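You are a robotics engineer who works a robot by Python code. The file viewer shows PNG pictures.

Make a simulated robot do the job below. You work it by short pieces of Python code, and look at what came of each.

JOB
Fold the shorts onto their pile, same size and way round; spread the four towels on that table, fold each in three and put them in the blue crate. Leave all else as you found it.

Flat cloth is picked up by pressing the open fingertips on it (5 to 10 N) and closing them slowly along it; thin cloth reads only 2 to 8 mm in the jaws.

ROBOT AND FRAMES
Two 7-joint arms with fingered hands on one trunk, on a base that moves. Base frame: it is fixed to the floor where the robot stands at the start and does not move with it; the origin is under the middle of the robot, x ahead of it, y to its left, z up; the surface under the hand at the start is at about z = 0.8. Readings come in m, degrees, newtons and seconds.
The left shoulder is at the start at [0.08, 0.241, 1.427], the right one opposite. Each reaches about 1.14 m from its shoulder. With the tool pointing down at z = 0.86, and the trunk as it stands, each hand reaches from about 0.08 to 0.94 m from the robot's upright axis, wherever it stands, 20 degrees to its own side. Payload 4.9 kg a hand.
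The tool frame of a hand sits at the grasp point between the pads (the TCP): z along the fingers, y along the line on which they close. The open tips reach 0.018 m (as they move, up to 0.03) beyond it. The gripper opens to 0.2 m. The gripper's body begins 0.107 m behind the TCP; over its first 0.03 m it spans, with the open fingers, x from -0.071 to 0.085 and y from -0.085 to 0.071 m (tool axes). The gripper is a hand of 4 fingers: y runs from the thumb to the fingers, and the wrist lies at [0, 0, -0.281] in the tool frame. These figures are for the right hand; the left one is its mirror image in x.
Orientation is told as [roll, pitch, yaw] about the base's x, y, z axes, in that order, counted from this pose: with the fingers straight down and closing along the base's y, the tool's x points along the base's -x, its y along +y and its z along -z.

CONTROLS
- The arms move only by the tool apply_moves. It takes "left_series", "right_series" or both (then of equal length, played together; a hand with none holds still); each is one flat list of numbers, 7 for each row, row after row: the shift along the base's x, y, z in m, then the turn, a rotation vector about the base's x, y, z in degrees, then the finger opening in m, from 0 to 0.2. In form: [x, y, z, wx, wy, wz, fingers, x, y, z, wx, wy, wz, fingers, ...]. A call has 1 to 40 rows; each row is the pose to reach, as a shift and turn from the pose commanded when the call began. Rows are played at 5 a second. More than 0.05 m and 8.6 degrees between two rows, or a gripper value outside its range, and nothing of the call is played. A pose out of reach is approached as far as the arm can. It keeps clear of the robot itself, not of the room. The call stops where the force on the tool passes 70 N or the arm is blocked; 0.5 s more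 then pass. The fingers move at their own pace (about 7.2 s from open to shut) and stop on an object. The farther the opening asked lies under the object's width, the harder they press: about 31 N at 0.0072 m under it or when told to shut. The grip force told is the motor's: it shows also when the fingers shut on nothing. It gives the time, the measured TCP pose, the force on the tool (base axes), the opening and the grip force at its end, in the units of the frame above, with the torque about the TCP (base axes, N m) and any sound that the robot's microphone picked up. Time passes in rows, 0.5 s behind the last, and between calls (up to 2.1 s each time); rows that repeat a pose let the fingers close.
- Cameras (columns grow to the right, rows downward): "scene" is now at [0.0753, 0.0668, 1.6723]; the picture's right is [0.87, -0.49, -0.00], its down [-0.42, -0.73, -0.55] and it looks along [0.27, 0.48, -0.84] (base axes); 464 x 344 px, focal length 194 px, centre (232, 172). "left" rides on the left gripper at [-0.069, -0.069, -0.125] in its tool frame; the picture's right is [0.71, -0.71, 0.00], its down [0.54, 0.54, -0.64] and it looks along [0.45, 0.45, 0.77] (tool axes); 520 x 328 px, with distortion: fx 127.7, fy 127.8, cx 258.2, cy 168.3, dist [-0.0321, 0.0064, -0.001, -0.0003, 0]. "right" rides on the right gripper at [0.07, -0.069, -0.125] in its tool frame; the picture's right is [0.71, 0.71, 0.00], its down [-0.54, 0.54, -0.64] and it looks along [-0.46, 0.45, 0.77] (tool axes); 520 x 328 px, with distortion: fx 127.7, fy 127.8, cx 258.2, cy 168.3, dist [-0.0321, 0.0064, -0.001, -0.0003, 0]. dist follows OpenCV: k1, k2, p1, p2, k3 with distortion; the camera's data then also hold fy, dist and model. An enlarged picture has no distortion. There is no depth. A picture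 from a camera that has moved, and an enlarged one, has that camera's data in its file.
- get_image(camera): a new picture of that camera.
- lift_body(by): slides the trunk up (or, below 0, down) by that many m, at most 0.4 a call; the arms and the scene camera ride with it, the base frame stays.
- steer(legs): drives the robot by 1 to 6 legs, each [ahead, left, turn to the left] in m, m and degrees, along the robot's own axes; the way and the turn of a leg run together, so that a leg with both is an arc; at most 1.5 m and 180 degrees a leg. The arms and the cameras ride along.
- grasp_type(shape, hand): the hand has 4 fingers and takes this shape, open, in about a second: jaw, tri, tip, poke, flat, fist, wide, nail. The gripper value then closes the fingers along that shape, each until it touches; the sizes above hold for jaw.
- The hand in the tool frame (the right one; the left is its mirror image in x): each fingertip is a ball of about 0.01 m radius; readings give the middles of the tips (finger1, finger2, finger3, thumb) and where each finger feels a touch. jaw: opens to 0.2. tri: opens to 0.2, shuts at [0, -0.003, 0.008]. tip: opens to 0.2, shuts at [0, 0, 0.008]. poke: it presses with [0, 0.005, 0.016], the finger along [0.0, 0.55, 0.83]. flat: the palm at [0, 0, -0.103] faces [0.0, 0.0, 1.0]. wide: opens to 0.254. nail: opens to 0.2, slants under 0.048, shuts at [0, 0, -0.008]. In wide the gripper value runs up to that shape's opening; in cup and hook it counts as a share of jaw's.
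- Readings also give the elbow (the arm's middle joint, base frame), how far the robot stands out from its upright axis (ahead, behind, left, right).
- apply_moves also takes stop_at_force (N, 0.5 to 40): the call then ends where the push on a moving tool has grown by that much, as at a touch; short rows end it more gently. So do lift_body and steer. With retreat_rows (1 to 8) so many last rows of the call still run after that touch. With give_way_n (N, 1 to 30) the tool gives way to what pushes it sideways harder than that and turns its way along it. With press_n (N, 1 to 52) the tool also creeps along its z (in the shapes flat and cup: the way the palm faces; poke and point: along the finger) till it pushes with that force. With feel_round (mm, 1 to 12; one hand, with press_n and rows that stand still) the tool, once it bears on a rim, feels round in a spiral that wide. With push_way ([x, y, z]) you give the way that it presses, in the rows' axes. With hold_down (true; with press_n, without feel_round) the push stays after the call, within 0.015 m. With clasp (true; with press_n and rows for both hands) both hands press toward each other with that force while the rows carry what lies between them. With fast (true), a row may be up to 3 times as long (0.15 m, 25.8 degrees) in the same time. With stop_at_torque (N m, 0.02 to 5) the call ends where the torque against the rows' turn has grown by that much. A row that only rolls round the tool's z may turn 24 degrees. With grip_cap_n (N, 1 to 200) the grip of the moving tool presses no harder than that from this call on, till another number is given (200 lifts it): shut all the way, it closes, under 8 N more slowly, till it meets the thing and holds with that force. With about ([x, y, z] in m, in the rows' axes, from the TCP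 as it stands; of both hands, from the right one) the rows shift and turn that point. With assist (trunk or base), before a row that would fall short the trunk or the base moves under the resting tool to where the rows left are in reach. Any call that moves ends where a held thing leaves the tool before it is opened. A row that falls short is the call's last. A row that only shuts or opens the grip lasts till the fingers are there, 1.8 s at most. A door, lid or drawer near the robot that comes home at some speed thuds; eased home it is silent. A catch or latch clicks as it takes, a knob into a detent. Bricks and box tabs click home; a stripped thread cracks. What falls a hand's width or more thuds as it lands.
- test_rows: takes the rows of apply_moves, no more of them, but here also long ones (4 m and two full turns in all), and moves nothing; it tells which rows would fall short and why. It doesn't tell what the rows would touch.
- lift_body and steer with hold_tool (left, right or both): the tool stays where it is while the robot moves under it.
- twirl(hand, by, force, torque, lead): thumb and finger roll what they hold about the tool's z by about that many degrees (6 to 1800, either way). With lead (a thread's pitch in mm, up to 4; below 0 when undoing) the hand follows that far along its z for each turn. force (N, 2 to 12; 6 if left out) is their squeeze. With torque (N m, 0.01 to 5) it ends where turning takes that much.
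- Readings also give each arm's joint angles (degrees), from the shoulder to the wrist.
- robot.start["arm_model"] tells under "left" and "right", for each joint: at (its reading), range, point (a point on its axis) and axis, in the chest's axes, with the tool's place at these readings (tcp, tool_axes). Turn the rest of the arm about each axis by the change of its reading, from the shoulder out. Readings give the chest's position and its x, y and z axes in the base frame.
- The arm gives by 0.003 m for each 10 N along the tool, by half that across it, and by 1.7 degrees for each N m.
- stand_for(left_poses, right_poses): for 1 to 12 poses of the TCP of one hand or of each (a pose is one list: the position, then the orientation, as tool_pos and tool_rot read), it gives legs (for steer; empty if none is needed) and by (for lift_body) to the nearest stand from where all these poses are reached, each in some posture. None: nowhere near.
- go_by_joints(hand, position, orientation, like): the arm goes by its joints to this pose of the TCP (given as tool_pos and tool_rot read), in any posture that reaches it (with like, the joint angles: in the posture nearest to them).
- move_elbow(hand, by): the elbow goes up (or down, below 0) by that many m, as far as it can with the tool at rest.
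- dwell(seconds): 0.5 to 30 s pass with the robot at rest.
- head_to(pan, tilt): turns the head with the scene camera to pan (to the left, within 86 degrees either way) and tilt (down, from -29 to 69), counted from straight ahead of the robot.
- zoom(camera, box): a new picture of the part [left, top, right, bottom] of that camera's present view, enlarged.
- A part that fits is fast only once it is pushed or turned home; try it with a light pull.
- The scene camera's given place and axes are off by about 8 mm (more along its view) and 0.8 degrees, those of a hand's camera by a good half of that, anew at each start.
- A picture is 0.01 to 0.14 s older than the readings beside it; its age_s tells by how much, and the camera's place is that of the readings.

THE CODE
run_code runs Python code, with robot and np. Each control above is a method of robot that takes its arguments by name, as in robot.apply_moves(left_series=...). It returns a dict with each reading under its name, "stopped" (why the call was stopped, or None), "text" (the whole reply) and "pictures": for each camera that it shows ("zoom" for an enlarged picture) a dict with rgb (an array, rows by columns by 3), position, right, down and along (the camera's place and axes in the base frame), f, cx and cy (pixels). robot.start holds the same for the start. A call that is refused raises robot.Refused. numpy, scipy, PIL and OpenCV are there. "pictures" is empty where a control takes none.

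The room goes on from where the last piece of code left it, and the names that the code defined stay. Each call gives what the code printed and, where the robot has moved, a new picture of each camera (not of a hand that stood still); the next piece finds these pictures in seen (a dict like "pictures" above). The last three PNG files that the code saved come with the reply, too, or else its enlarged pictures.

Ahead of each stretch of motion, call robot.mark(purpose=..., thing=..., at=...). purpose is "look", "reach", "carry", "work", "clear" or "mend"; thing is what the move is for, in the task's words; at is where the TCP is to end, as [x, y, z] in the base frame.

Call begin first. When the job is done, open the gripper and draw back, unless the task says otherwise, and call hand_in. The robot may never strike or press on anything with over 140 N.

Request:
begin()

```text
The code runs in /workdir/runs/start0.
time: 0.0
left_tool_pos: [0.4182, 0.5277, 1.2161]
left_tool_rot: [0.0, 0.0, 0.1]
left_force: [0.0, 0.0, 0.0]
left_torque: [0.0, 0.0, 0.0]
left_finger_gap: 0.1999
left_grasp_force: 0.0
left_shape: jaw
left_fingertips: [[-0.1106, -0.0002, 0.0075], [0.0006, 0.1101, 0.0083], [0.1109, -0.0001, 0.0079], [-0.0002, -0.1098, 0.0075]]
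left_joint angles: [-15.1, 74.7, 69.7, 129.4, -90.3, -115.3, -21.4]
left_elbow: [0.51, 0.165, 1.323]
right_tool_pos: [0.4975, 0.0074, 1.1896]
right_tool_rot: [0.0, 0.1, 0.0]
right_force: [0.0, 0.0, 0.0]
right_torque: [0.0, 0.0, 0.0]
right_finger_gap: 0.1999
right_grasp_force: 0.1
right_shape: jaw
right_fingertips: [[0.1091, 0.0002, 0.0084], [0.0003, 0.1083, 0.0086], [-0.1089, 0.0003, 0.0082], [-0.0005, -0.1103, 0.0082]]
right_joint angles: [26.8, 89.7, -83.4, 123.3, 93.2, -95.7, 6.7]
right_elbow: [0.498, -0.406, 1.43]
trunk travel left (down, up): [-0.445, 0.395]
robot x, y, heading: [-0.0039, 0.0014, -0.1]
stands out: [0.62, 0.3, 0.65, 0.48]
chest position: [0.0066, 0.0007, 1.4269]
chest axes: [[1.0, 0.0, -0.0047], [0.0, 1.0, -0.0004], [0.0047, 0.0004, 1.0]]
head pan, tilt: [60.4, 56.8]
at 0 s; pictures: scene, right, left
```

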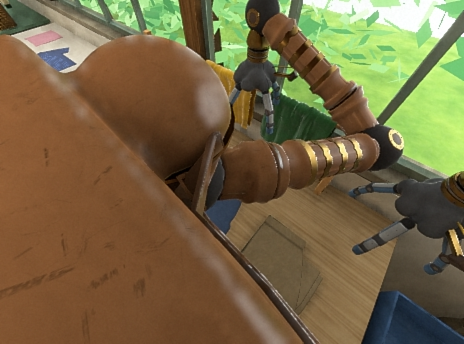

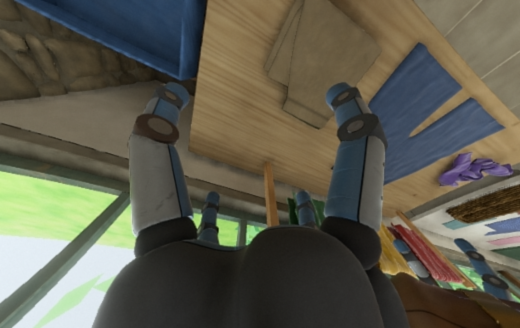

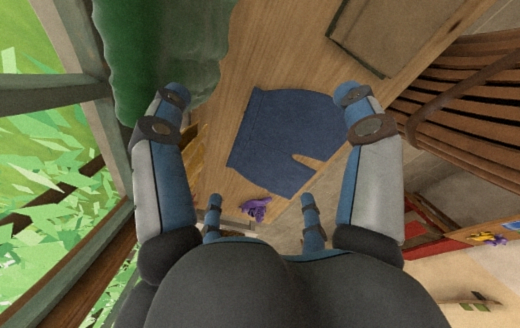

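```python
import numpy as np, cv2
from PIL import Image
print(robot.start.keys())
print(robot.start['arm_model'])
for k,p in robot.start['pictures'].items():
    print(k,{a:b for a,b in p.items() if a!='rgb'})
    Image.fromarray(p['rgb']).resize((p['rgb'].shape[1]*3,p['rgb'].shape[0]*3),Image.LANCZOS).save(f'{k}.png')
```

```text
dict_keys(['stopped', 'text', 'time', 'left_tool_pos', 'left_tool_rot', 'left_force', 'left_torque', 'left_finger_gap', 'left_grasp_force', 'left_shape', 'left_fingertips', 'left_joint angles', 'left_elbow', 'right_tool_pos', 'right_tool_rot', 'right_force', 'right_torque', 'right_finger_gap', 'right_grasp_force', 'right_shape', 'right_fingertips', 'right_joint angles', 'right_elbow', 'trunk travel left (down, up)', 'robot x, y, heading', 'stands out', 'chest position', 'chest axes', 'head pan, tilt', 'pictures', 'arm_model'])
{'left': {'at': [-15.12, 74.75, 69.72, 129.37, -90.28, -115.3, -21.44], 'range': [[-107.0, 107.0], [-66.0, 124.0], [-147.0, 147.0], [2.0, 147.0], [-164.0, 164.0], [-115.0, 115.0], [-172.0, 172.0]], 'point': [[0.0728, 0.2403, 0.1109], [0.0733, 0.2403, 0.0006], [0.1984, 0.2065, -0.0341], [0.5041, 0.1643, -0.1012], [0.4983, 0.2905, -0.0446], [0.4041, 0.5266, 0.0744], [0.4048, 0.5266, 0.0044]], 'axis': [[-0.0047, -0.0004, 1.0], [-0.2609, -0.9654, -0.0017], [-0.9326, 0.2516, 0.2588], [0.1436, -0.3994, 0.9055], [0.3355, -0.8411, -0.4242], [0.9303, 0.3666, 0.0088], [-0.0094, -0.0001, 1.0]], 'slides': [False, False, False, False, False, False, False], 'tcp': [0.4068, 0.5266, -0.2063], 'tool_axes': [[-1.0, -0.0012, -0.0094], [-0.0012, 1.0, 0.0001], [0.0094, 0.0001, -1.0]]}, 'right': {'at': [26.78, 89.73, -83.4, 123.33, 93.19, -95.69, 6.68], 'range': [[-107.0, 107.0], [-66.0, 124.0], [-147.0, 147.0], [2.0, 147.0], [-164.0, 164.0],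 [-115.0, 115.0], [-172.0, 172.0]], 'point': [[0.0728, -0.2416, 0.1107], [0.0733, -0.2416, 0.0004], [0.1931, -0.302, 0.0003], [0.4911, -0.4064, 0.0049], [0.5167, -0.2712, 0.0206], [0.484, 0.0062, 0.0482], [0.4846, 0.0062, -0.0218]], 'axis': [[0.0047, 0.0004, -1.0], [-0.4505, -0.8927, -0.0025], [0.8928, -0.4505, -0.0008], [-0.0522, -0.1052, 0.9931], [-0.1166, 0.9883, 0.0985], [0.9932, 0.1163, 0.0085], [0.0085, 0.0004, -1.0]], 'slides': [False, False, False, False, False, False, False], 'tcp': [0.4864, 0.0063, -0.2325], 'tool_axes': [[-1.0, 0.0, -0.0085], [0.0, 1.0, 0.0004], [0.0085, 0.0004, -1.0]]}}
scene {'position': array([0.0753, 0.0668, 1.6723]), 'right': array([ 0.8692, -0.4944, -0.0039]), 'down': array([-0.4163, -0.7276, -0.5453]), 'along': array([ 0.2668,  0.4756, -0.8382]), 'f': 194.0, 'cx': 232.0, 'cy': 172.0, 'age_s': 0.077}
right {'position': array([ 0.4271, -0.0617,  1.3147]), 'right': array([-7.062e-01,  7.080e-01,  2.000e-04]), 'down': array([0.543 , 0.5415, 0.6418]), 'along': array([ 0.4543,  0.4534, -0.7669]), 'f': 127.7, 'cx': 258.2, 'cy': 168.3, 'fy': 127.8, 'dist': array([-0.0321,  0.0064, -0.001 , -0.0003,  0.    ]), 'model': 'radial', 'age_s': 0.078}
left {'position': array([0.4886, 0.4592, 1.3404]), 'right': array([-0.7071, -0.7071,  0.001 ]), 'down': array([-0.5413,  0.5422,  0.6426]), 'along': array([-0.455 ,  0.4538, -0.7662]), 'f': 127.7, 'cx': 258.2, 'cy': 168.3, 'fy': 127.8, 'dist': array([-0.0321,  0.0064, -0.001 , -0.0003,  0.    ]), 'model': 'radial', 'age_s': 0.098}
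at 0 s; pictures: scene.png, right.png, left.png
```

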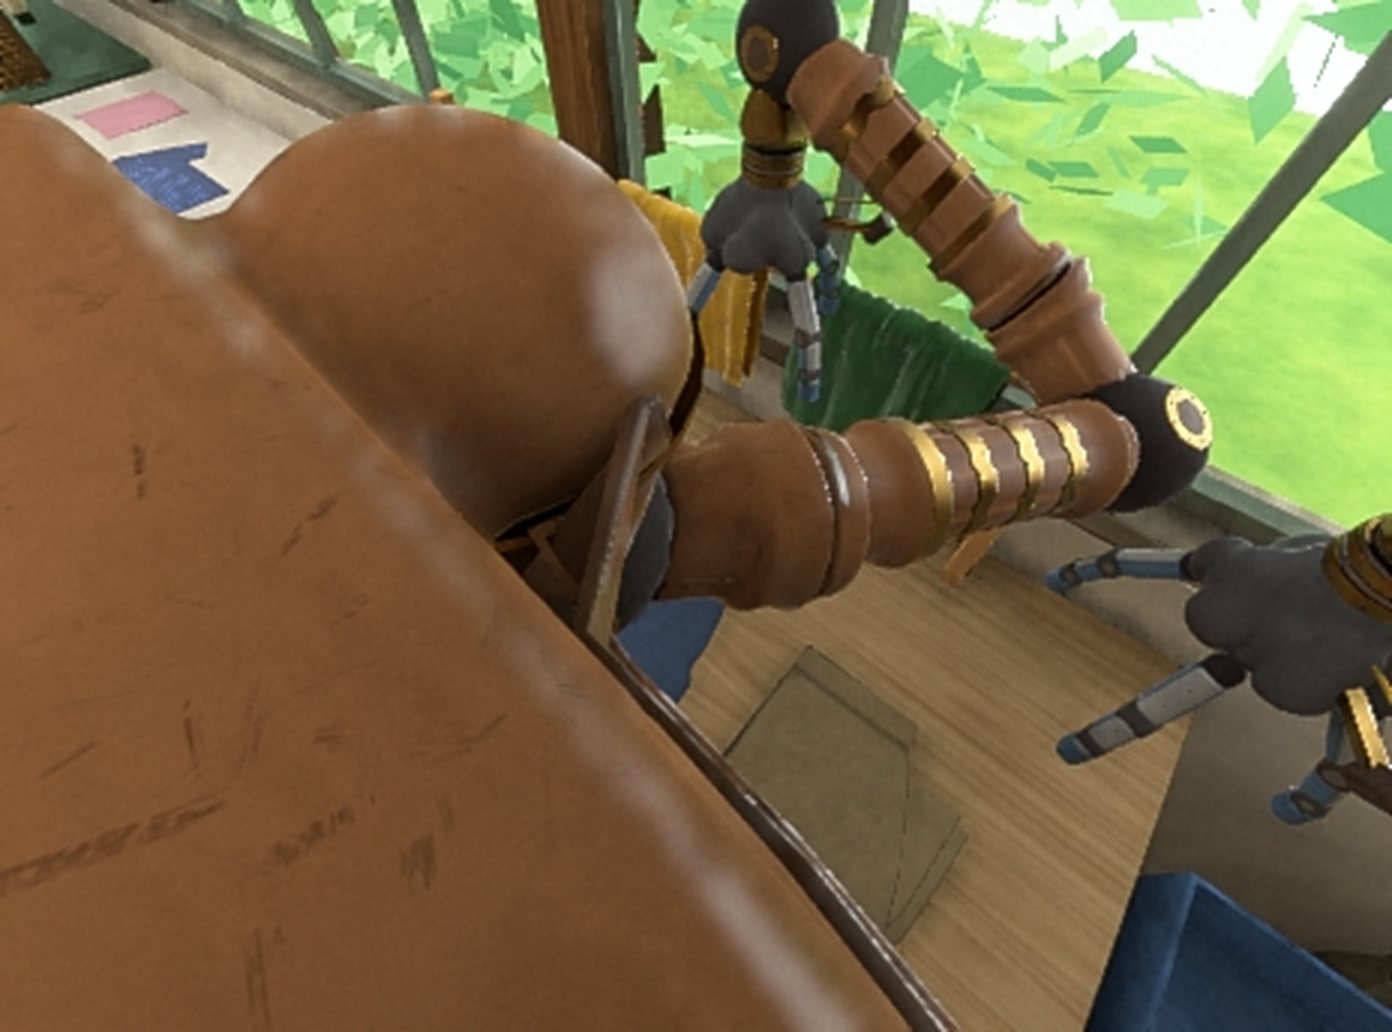

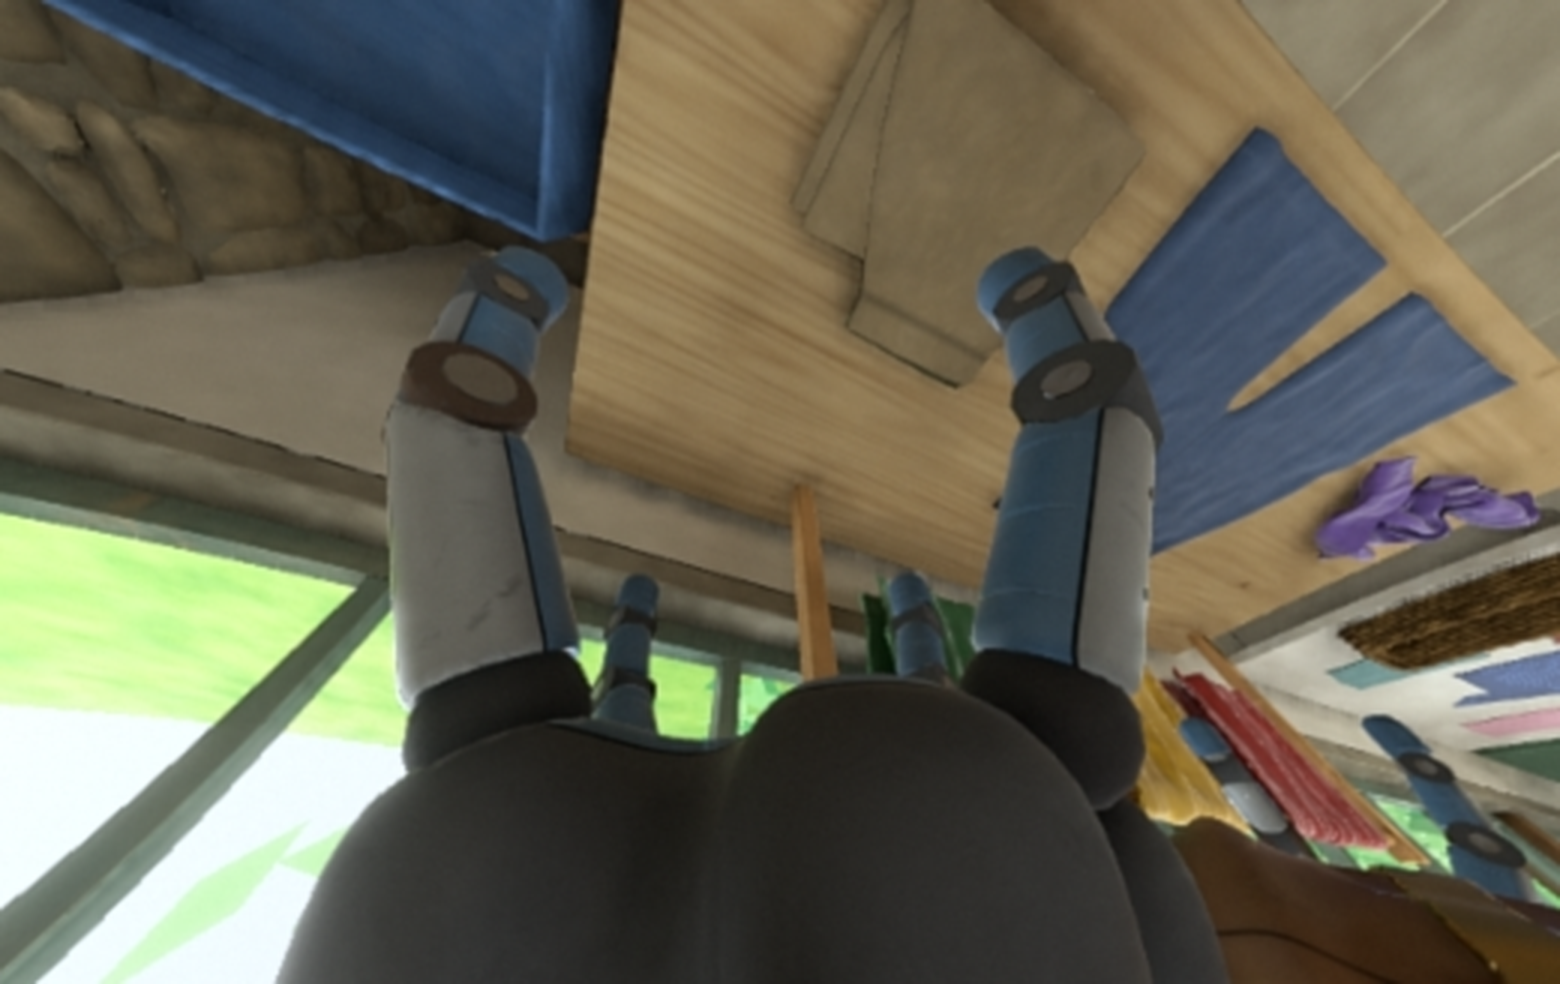

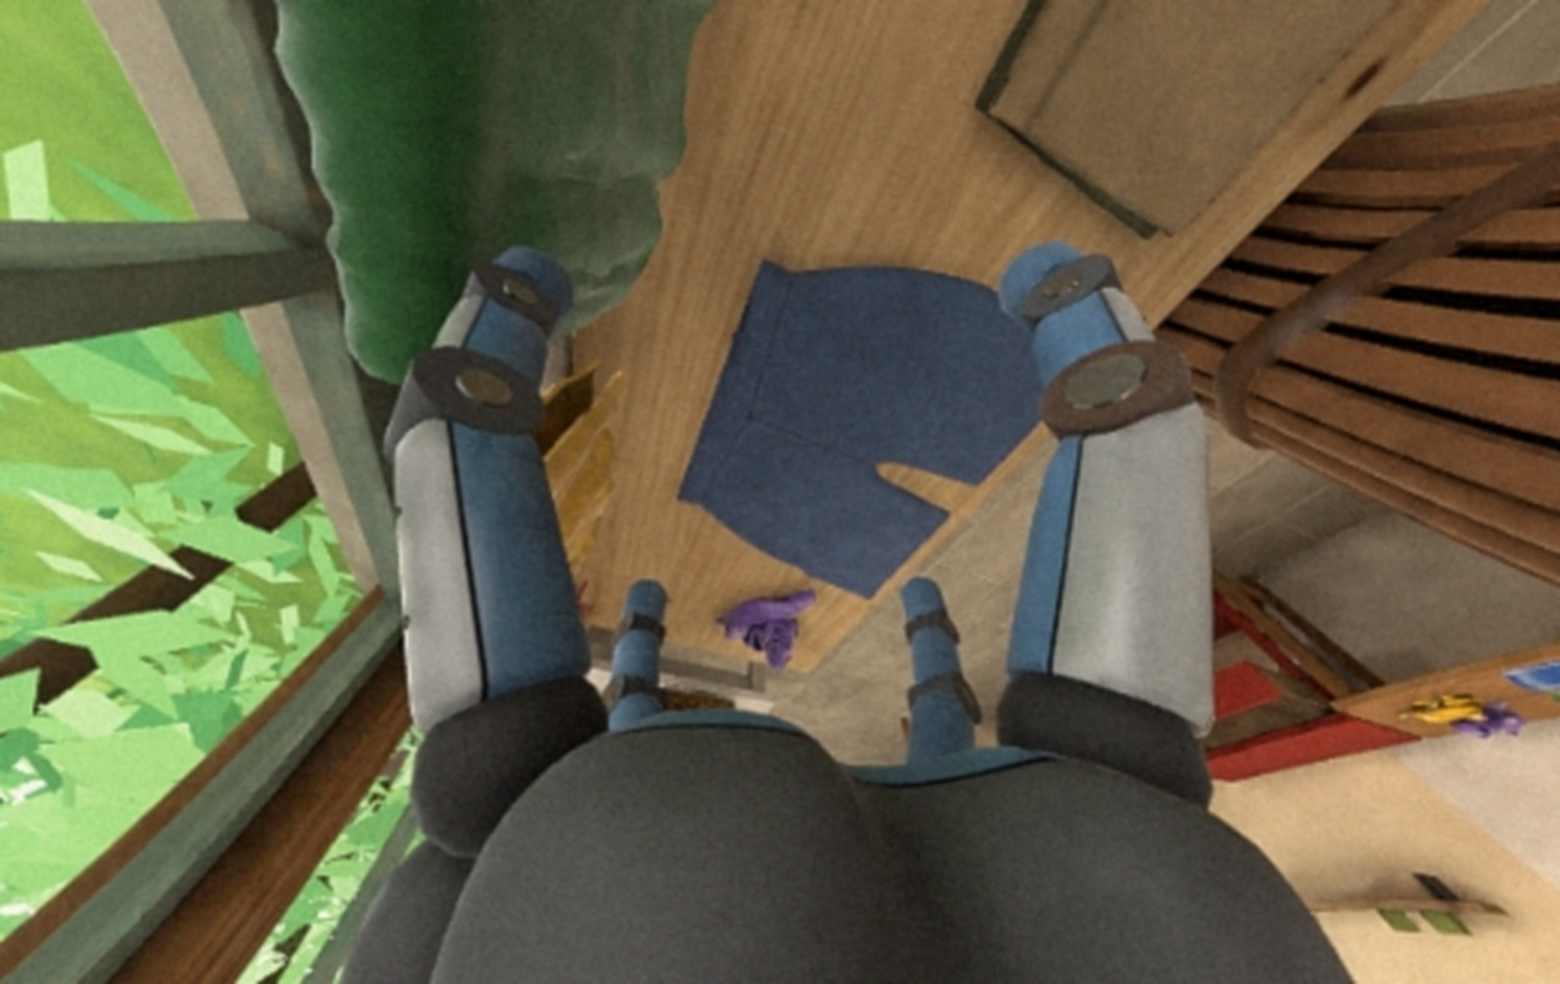

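```python
from scipy.spatial.transform import Rotation as Rot
from PIL import ImageDraw
def proj(p,P):
    P=np.asarray(P,float); d=P-p['position']
    x=d@p['right']; y=d@p['down']; z=d@p['along']
    zz=np.where(z>1e-4,z,np.nan)
    a=x/zz;b=y/zz
    if p.get('dist') is not None:
        k1,k2,p1,p2,k3=p['dist']; r2=a*a+b*b
        bad=r2>9
        s=1+k1*r2+k2*r2**2+k3*r2**3
        a,b=a*s+2*p1*a*b+p2*(r2+2*a*a), b*s+p1*(r2+2*b*b)+2*p2*a*b
        a=np.where(bad,np.nan,a)
    return np.stack([p['cx']+p['f']*a,p['cy']+p.get('fy',p['f'])*b],-1)
def ray(p,u,v):
    a=(u-p['cx'])/p['f']; b=(v-p['cy'])/p.get('fy',p['f'])
    if p.get('dist') is not None:
        k1,k2,p1,p2,k3=p['dist']; a0,b0=a,b
        for _ in range(50):
            r2=a*a+b*b; s=1+k1*r2+k2*r2**2+k3*r2**3
            a,b=(a0-(2*p1*a*b+p2*(r2+2*a*a)))/s,(b0-(p1*(r2+2*b*b)+2*p2*a*b))/s
    d=a*np.array(p['right'])+b*np.array(p['down'])+np.array(p['along'])
    return d/np.linalg.norm(d)
def hit(p,u,v,z=0.8):
    d=ray(p,u,v); return p['position']+d*(z-p['position'][2])/d[2]
def tri(obs):
    A=np.zeros((3,3));b=np.zeros(3)
    for p,u,v in obs:
        d=ray(p,u,v);M=np.eye(3)-np.outer(d,d);A+=M;b+=M@p['position']
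    X=np.linalg.solve(A,b)
    return X,[float(np.linalg.norm(np.cross(X-p['position'],ray(p,u,v)))) for p,u,v in obs]
def ortho(p,xr,yr,z=0.8,res=0.002,grid=0.1,name=None):
    # up = +x, left = +y
    xs=np.arange(xr[1],xr[0],-res); ys=np.arange(yr[1],yr[0],-res)
    X,Y=np.meshgrid(xs,ys,indexing='ij')
    uv=proj(p,np.stack([X,Y,np.full_like(X,z)],-1))
    uv=np.nan_to_num(uv,nan=-10).astype(np.float32)
    im=cv2.remap(np.ascontiguousarray(p['rgb']),uv[...,0]-0.5*0,uv[...,1]-0.5*0,cv2.INTER_CUBIC)
    I=Image.fromarray(im)
    if grid:
        D=ImageDraw.Draw(I,'RGBA')
        for x in np.arange(np.ceil(xr[0]/grid)*grid,xr[1]+1e-6,grid):
            r=(xr[1]-x)/res; D.line([(0,r),(I.width,r)],fill=(255,255,255,70)); D.text((2,r+1),f'{x:.2f}',fill=(255,255,0,255))
        for y in np.arange(np.ceil(yr[0]/grid)*grid,yr[1]+1e-6,grid):
            c=(yr[1]-y)/res; D.line([(c,0),(c,I.height)],fill=(255,255,255,70)); D.text((c+2,2),f'{y:.2f}',fill=(255,255,0,255))
    if name: I.save(name)
    return I
S=robot.start['pictures']
for k in S: ortho(S[k],(-0.5,1.2),(-0.7,1.9),name=f'o_{k}.png')
```

```text
at 0 s; pictures: o_scene.png, o_right.png, o_left.png
```

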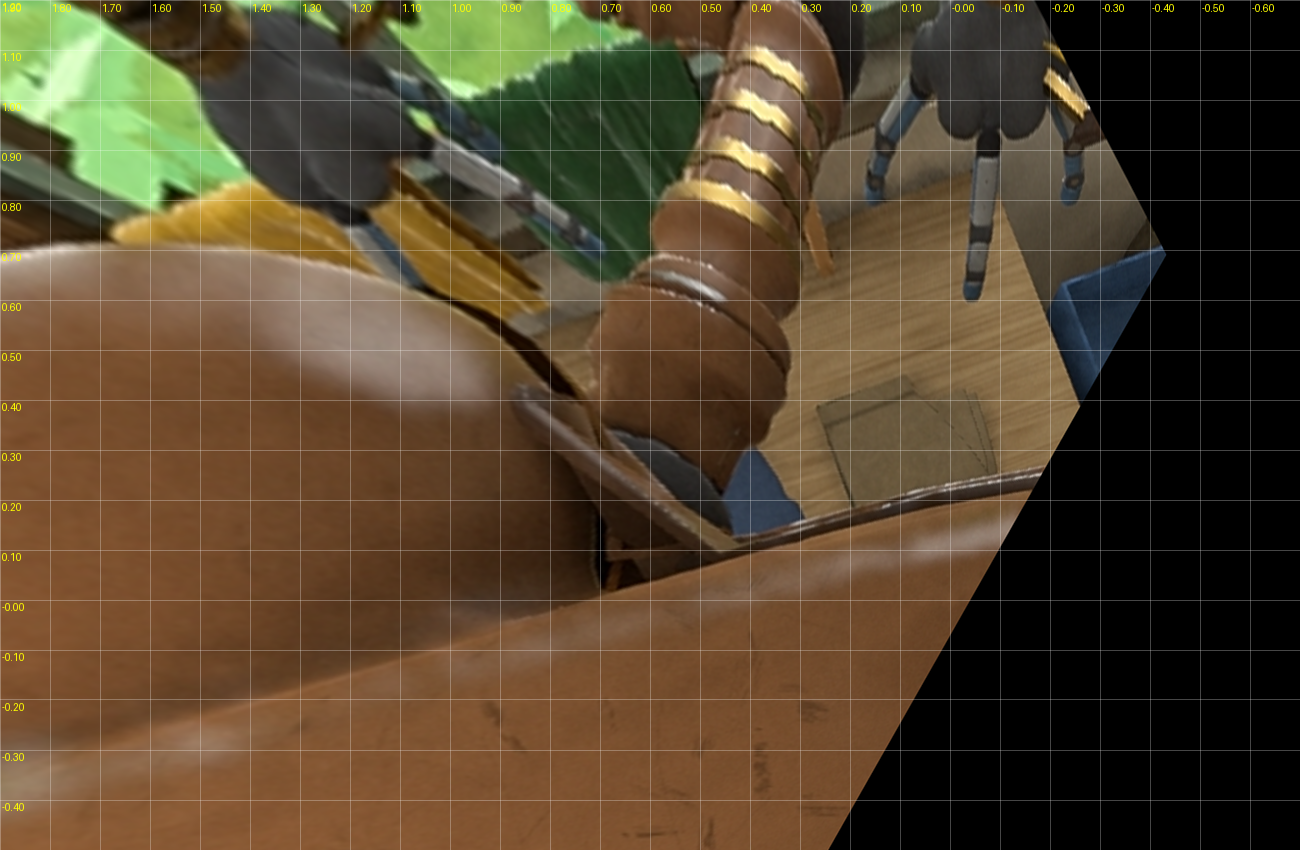

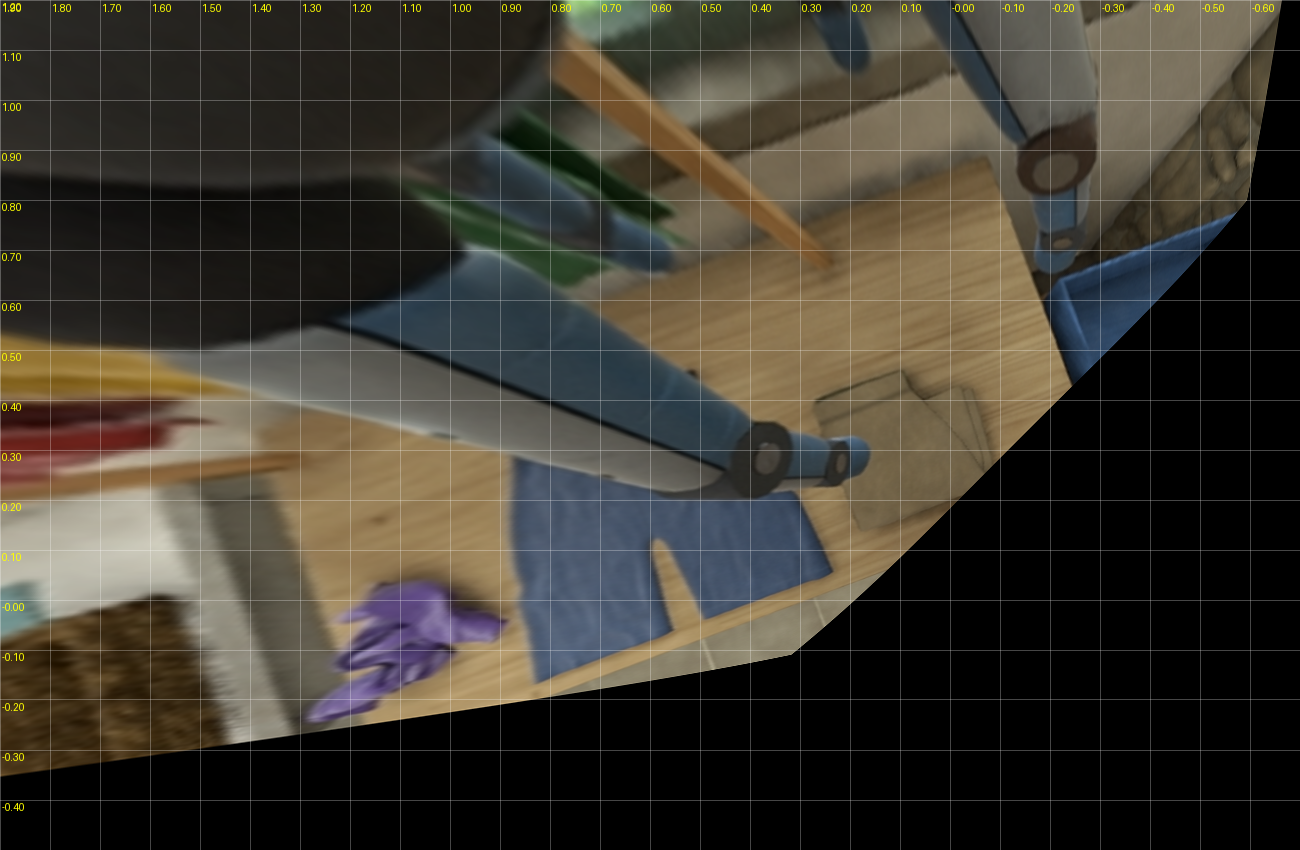

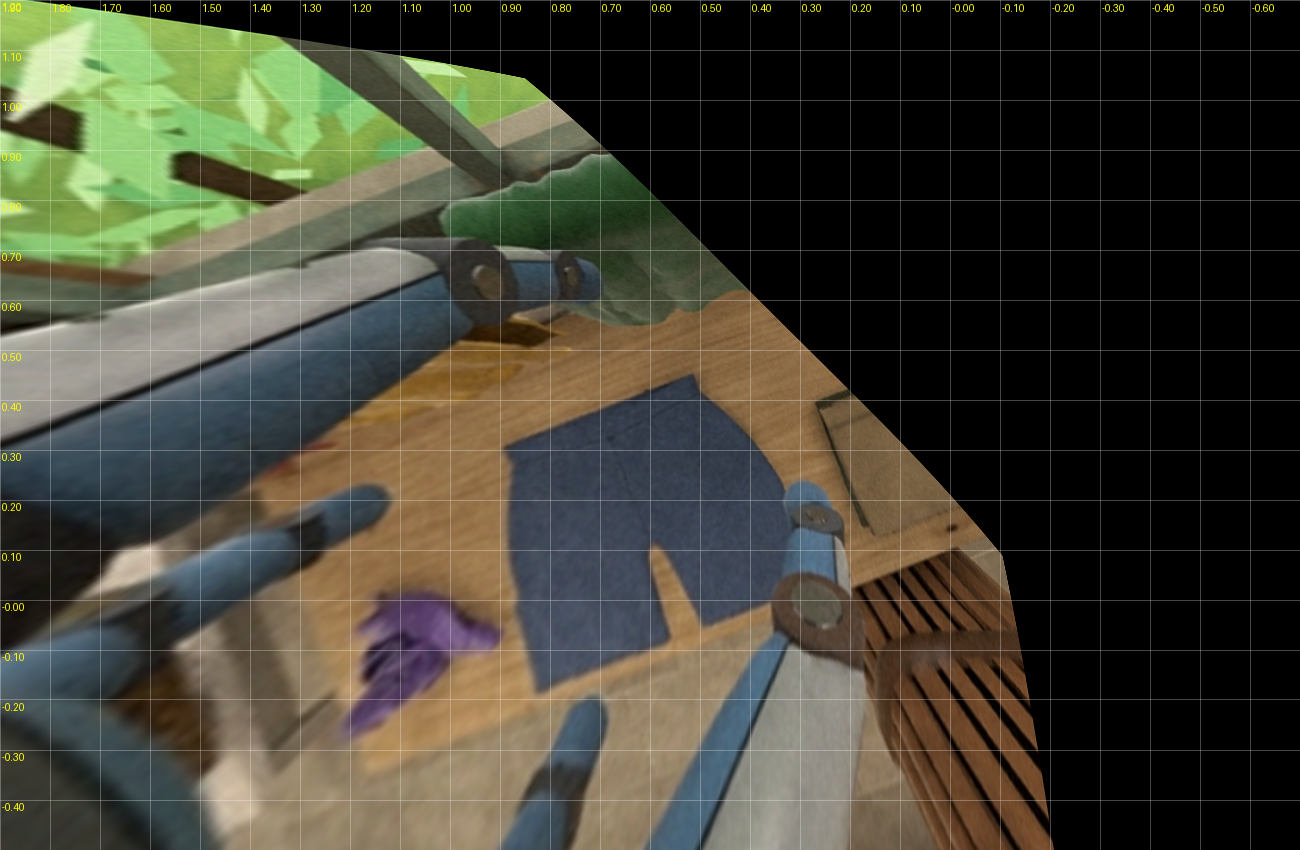

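```python
def zoom(cam,box,name=None):
    r=robot.zoom(camera=cam,box=list(box)); p=r['pictures']['zoom']
    if name: Image.fromarray(p['rgb']).save(name)
    return p
z1=zoom('left',[400,180,520,300],'z1.png')
z2=zoom('right',[360,150,520,310],'z2.png')
z3=zoom('right',[250,0,400,140],'z3.png')
print(z1['rgb'].shape,{a:b for a,b in z1.items() if a!='rgb'})
```

```text
(327, 520, 3) {'position': array([0.4886, 0.4592, 1.3404]), 'right': array([-0.7071, -0.7071,  0.001 ]), 'down': array([-0.5413,  0.5422,  0.6426]), 'along': array([-0.455 ,  0.4538, -0.7662]), 'f': 332.9, 'cx': -207.7, 'cy': -32.0, 'age_s': 0.098}
at 0 s; pictures: z1.png, z2.png, z3.png
```

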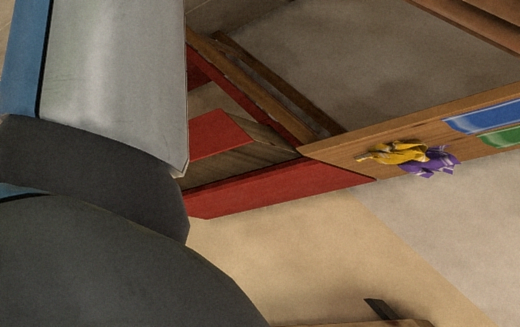

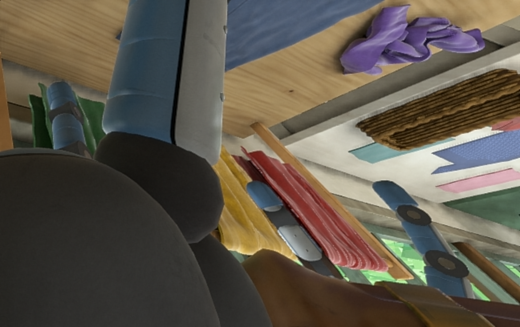

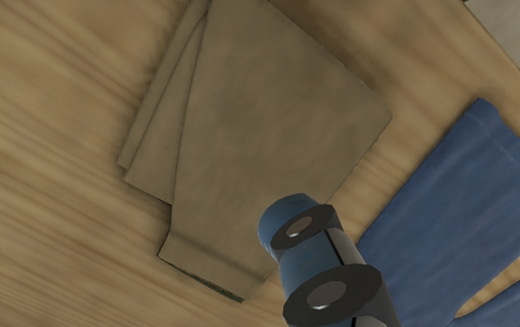

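```python
def big(p,name,s=3):
    Image.fromarray(p['rgb']).resize((p['rgb'].shape[1]*s,p['rgb'].shape[0]*s),Image.LANCZOS).save(name)
robot.mark(purpose='look',thing='blue crate and pile of shorts',at=[0.4975,0.0074,1.1896])
r=robot.head_to(pan=-15,tilt=58)
print(r['text'])
p=robot.get_image(camera='scene')['pictures']['scene']; H1=p
big(p,'a.png'); ortho(p,(-0.3,1.2),(-1.2,0.9),name='b.png')
```

```text
time: 1.9
left_tool_pos: [0.4182, 0.5278, 1.2163]
left_tool_rot: [-0.1, 0.1, 0.1]
left_force: [0.0, -0.1, 0.1]
left_torque: [0.02, -0.02, 0.03]
left_finger_gap: 0.1999
left_grasp_force: 0.0
left_shape: jaw
left_fingertips: [[-0.1106, -0.0002, 0.0075], [0.0006, 0.1101, 0.0083], [0.1109, -0.0001, 0.0079], [-0.0002, -0.1098, 0.0075]]
left_joint angles: [-15.1, 74.8, 69.7, 129.3, -90.3, -115.3, -21.4]
left_elbow: [0.51, 0.165, 1.323]
right_tool_pos: [0.4975, 0.0075, 1.19]
right_tool_rot: [-0.1, 0.1, 0.0]
right_force: [-0.5, 0.4, -0.5]
right_torque: [-0.08, -0.13, 0.02]
right_finger_gap: 0.1999
right_grasp_force: 0.0
right_shape: jaw
right_fingertips: [[0.1091, 0.0002, 0.0084], [0.0003, 0.1083, 0.0086], [-0.1089, 0.0003, 0.0082], [-0.0005, -0.1103, 0.0082]]
right_joint angles: [26.7, 89.7, -83.4, 123.3, 93.3, -95.7, 6.7]
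right_elbow: [0.498, -0.405, 1.43]
trunk travel left (down, up): [-0.445, 0.395]
robot x, y, heading: [-0.0039, 0.0014, -0.1]
stands out: [0.62, 0.3, 0.65, 0.48]
chest position: [0.0067, 0.0006, 1.4269]
chest axes: [[1.0, 0.0, -0.0047], [0.0, 1.0, -0.0004], [0.0047, 0.0004, 1.0]]
head pan, tilt: [-15.0, 58.0]
at 2 s; pictures: scene, a.png, b.png
```

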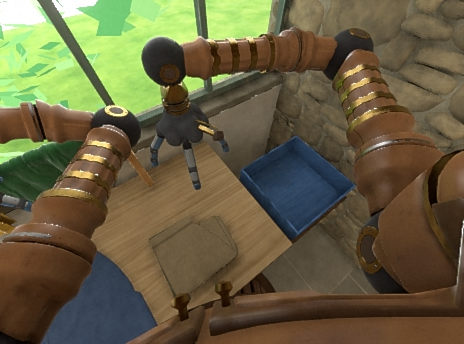

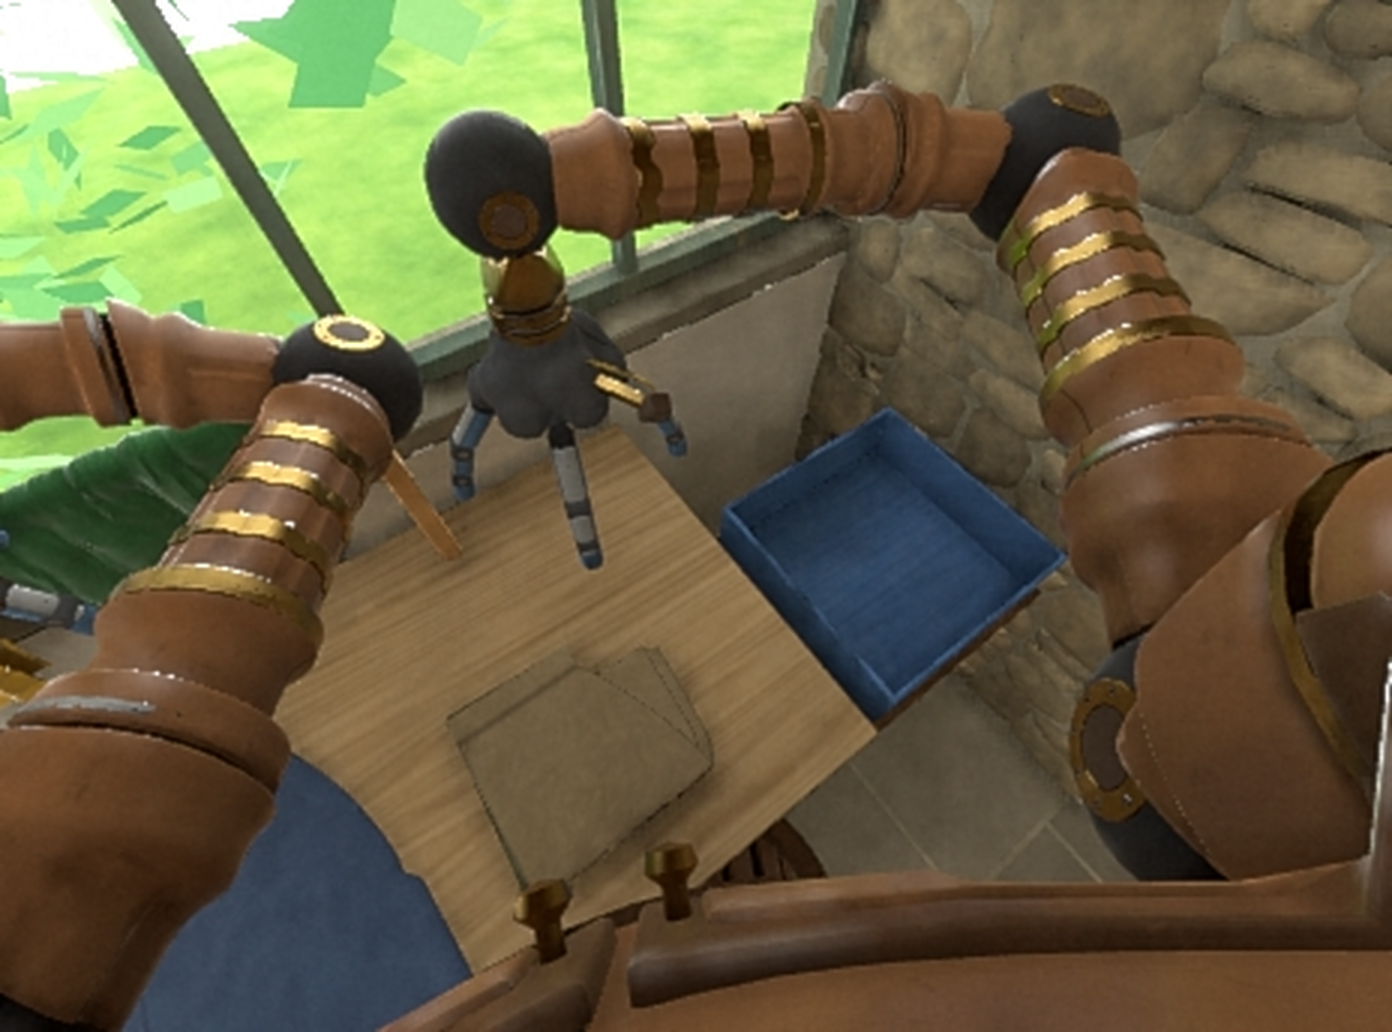

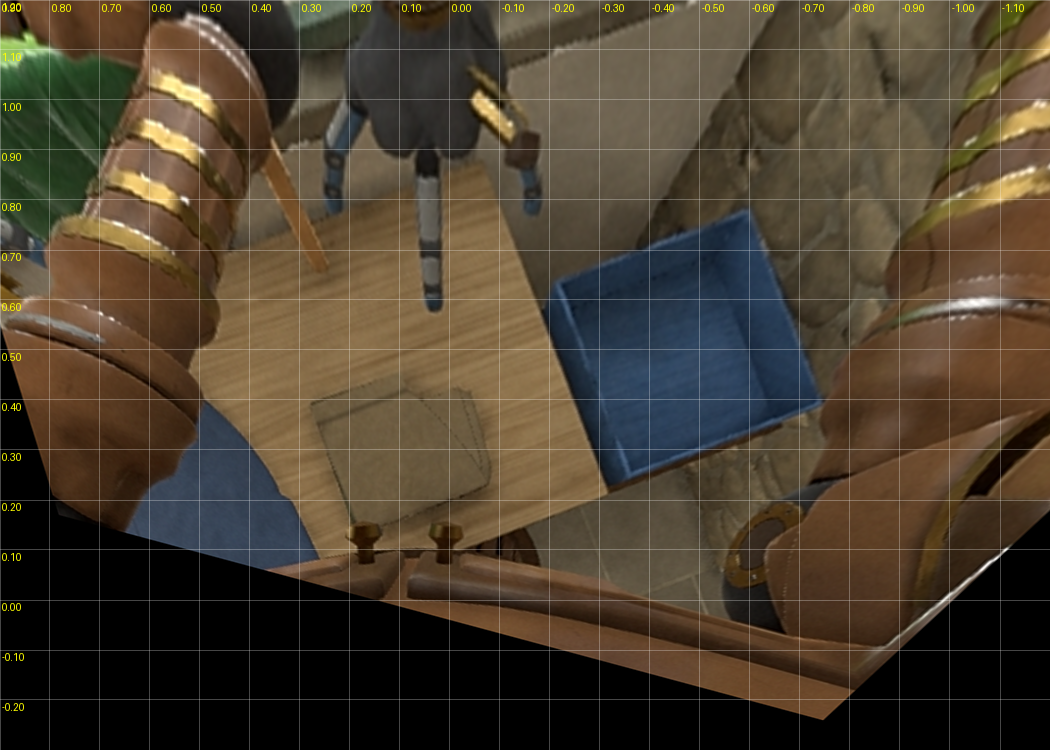

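```python
Zp=zoom('scene',[135,200,255,305]); big(Zp,'a.png',2)
ortho(Zp,(0.05,0.55),(-0.15,0.35),res=0.0005,grid=0.05,name='b.png')
Zc=zoom('scene',[225,125,370,250]); big(Zc,'c.png',2)
```

```text
at 2 s; pictures: a.png, b.png, c.png
```

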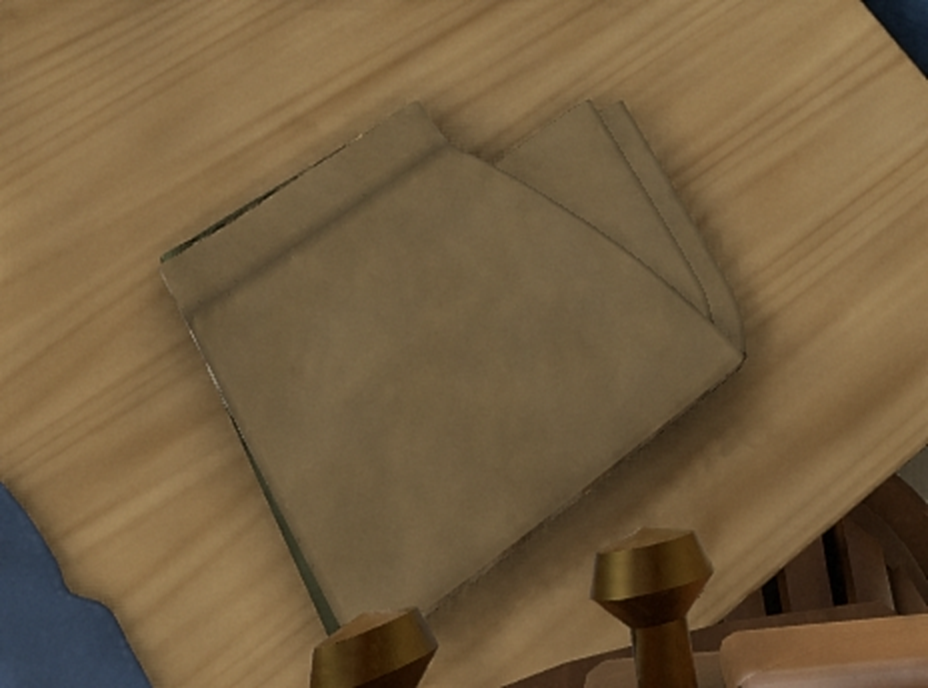

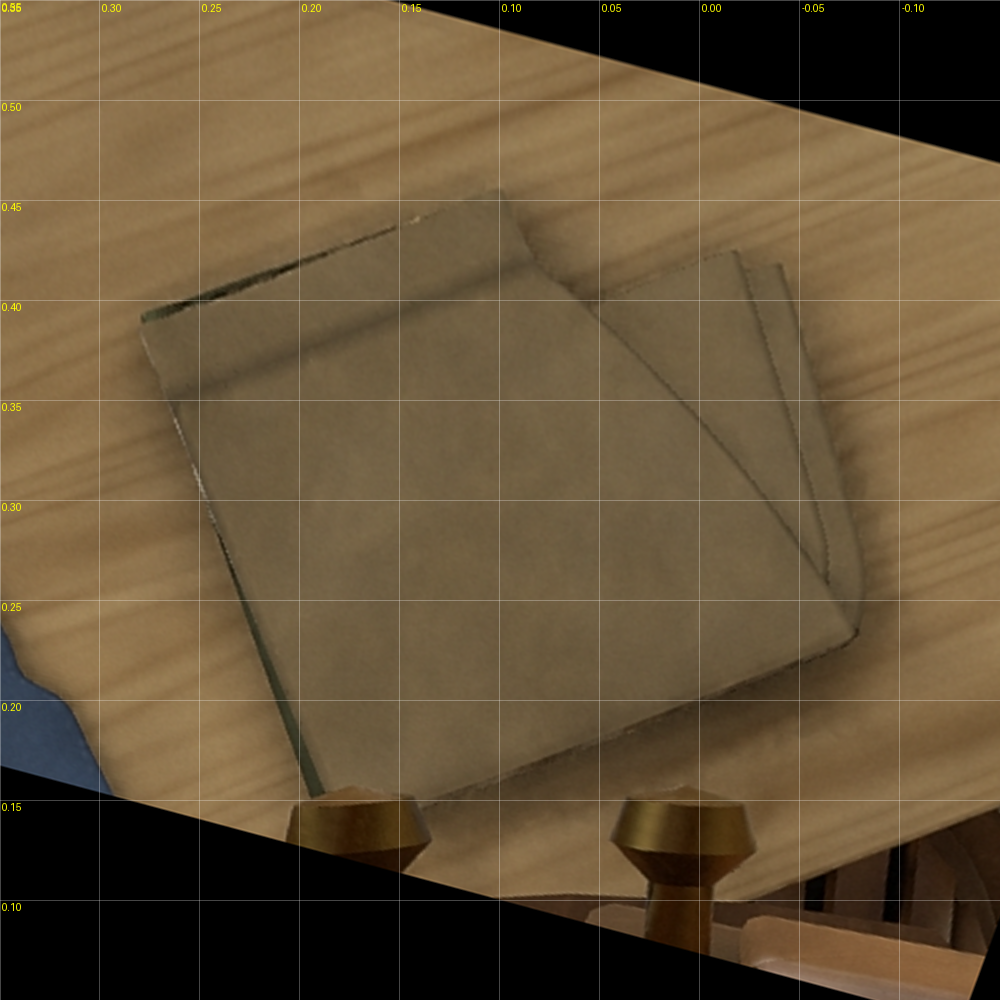

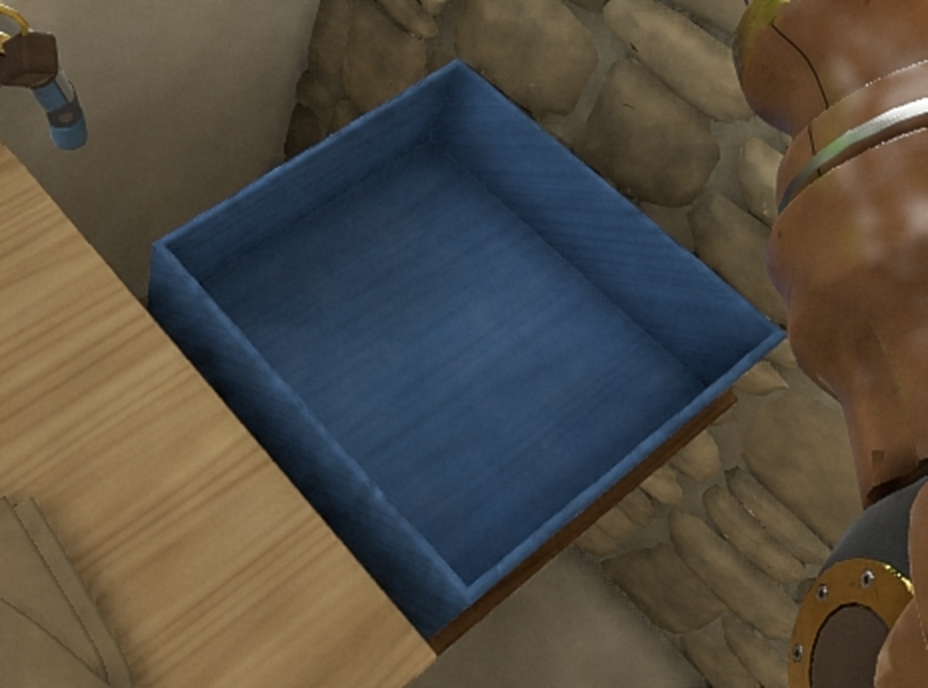

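```python
print('behind table',hit(z1,300,150,0.8),hit(z1,378,180,0.8),hit(z1,519,73,0.8))
Za=zoom('scene',[270,225,315,260]); Zb=zoom('scene',[185,125,230,160]); Zd=zoom('scene',[120,145,170,195])
W=Image.new('RGB',(464*3,344))
for i,z in enumerate([Za,Zb,Zd]): W.paste(Image.fromarray(z['rgb']),(464*i,0))
W.save('a.png')
Zl=zoom('left',[200,70,370,230]); big(Zl,'b.png',3)
Zr=zoom('right',[160,100,300,200]); big(Zr,'c.png',2)
```

```text
behind table [-1.9029427   0.03018434  0.8       ] [-2.62066443 -0.21775415  0.8       ] [-1.59978477 -0.42527625  0.8       ]
at 2 s; pictures: a.png, b.png, c.png
```

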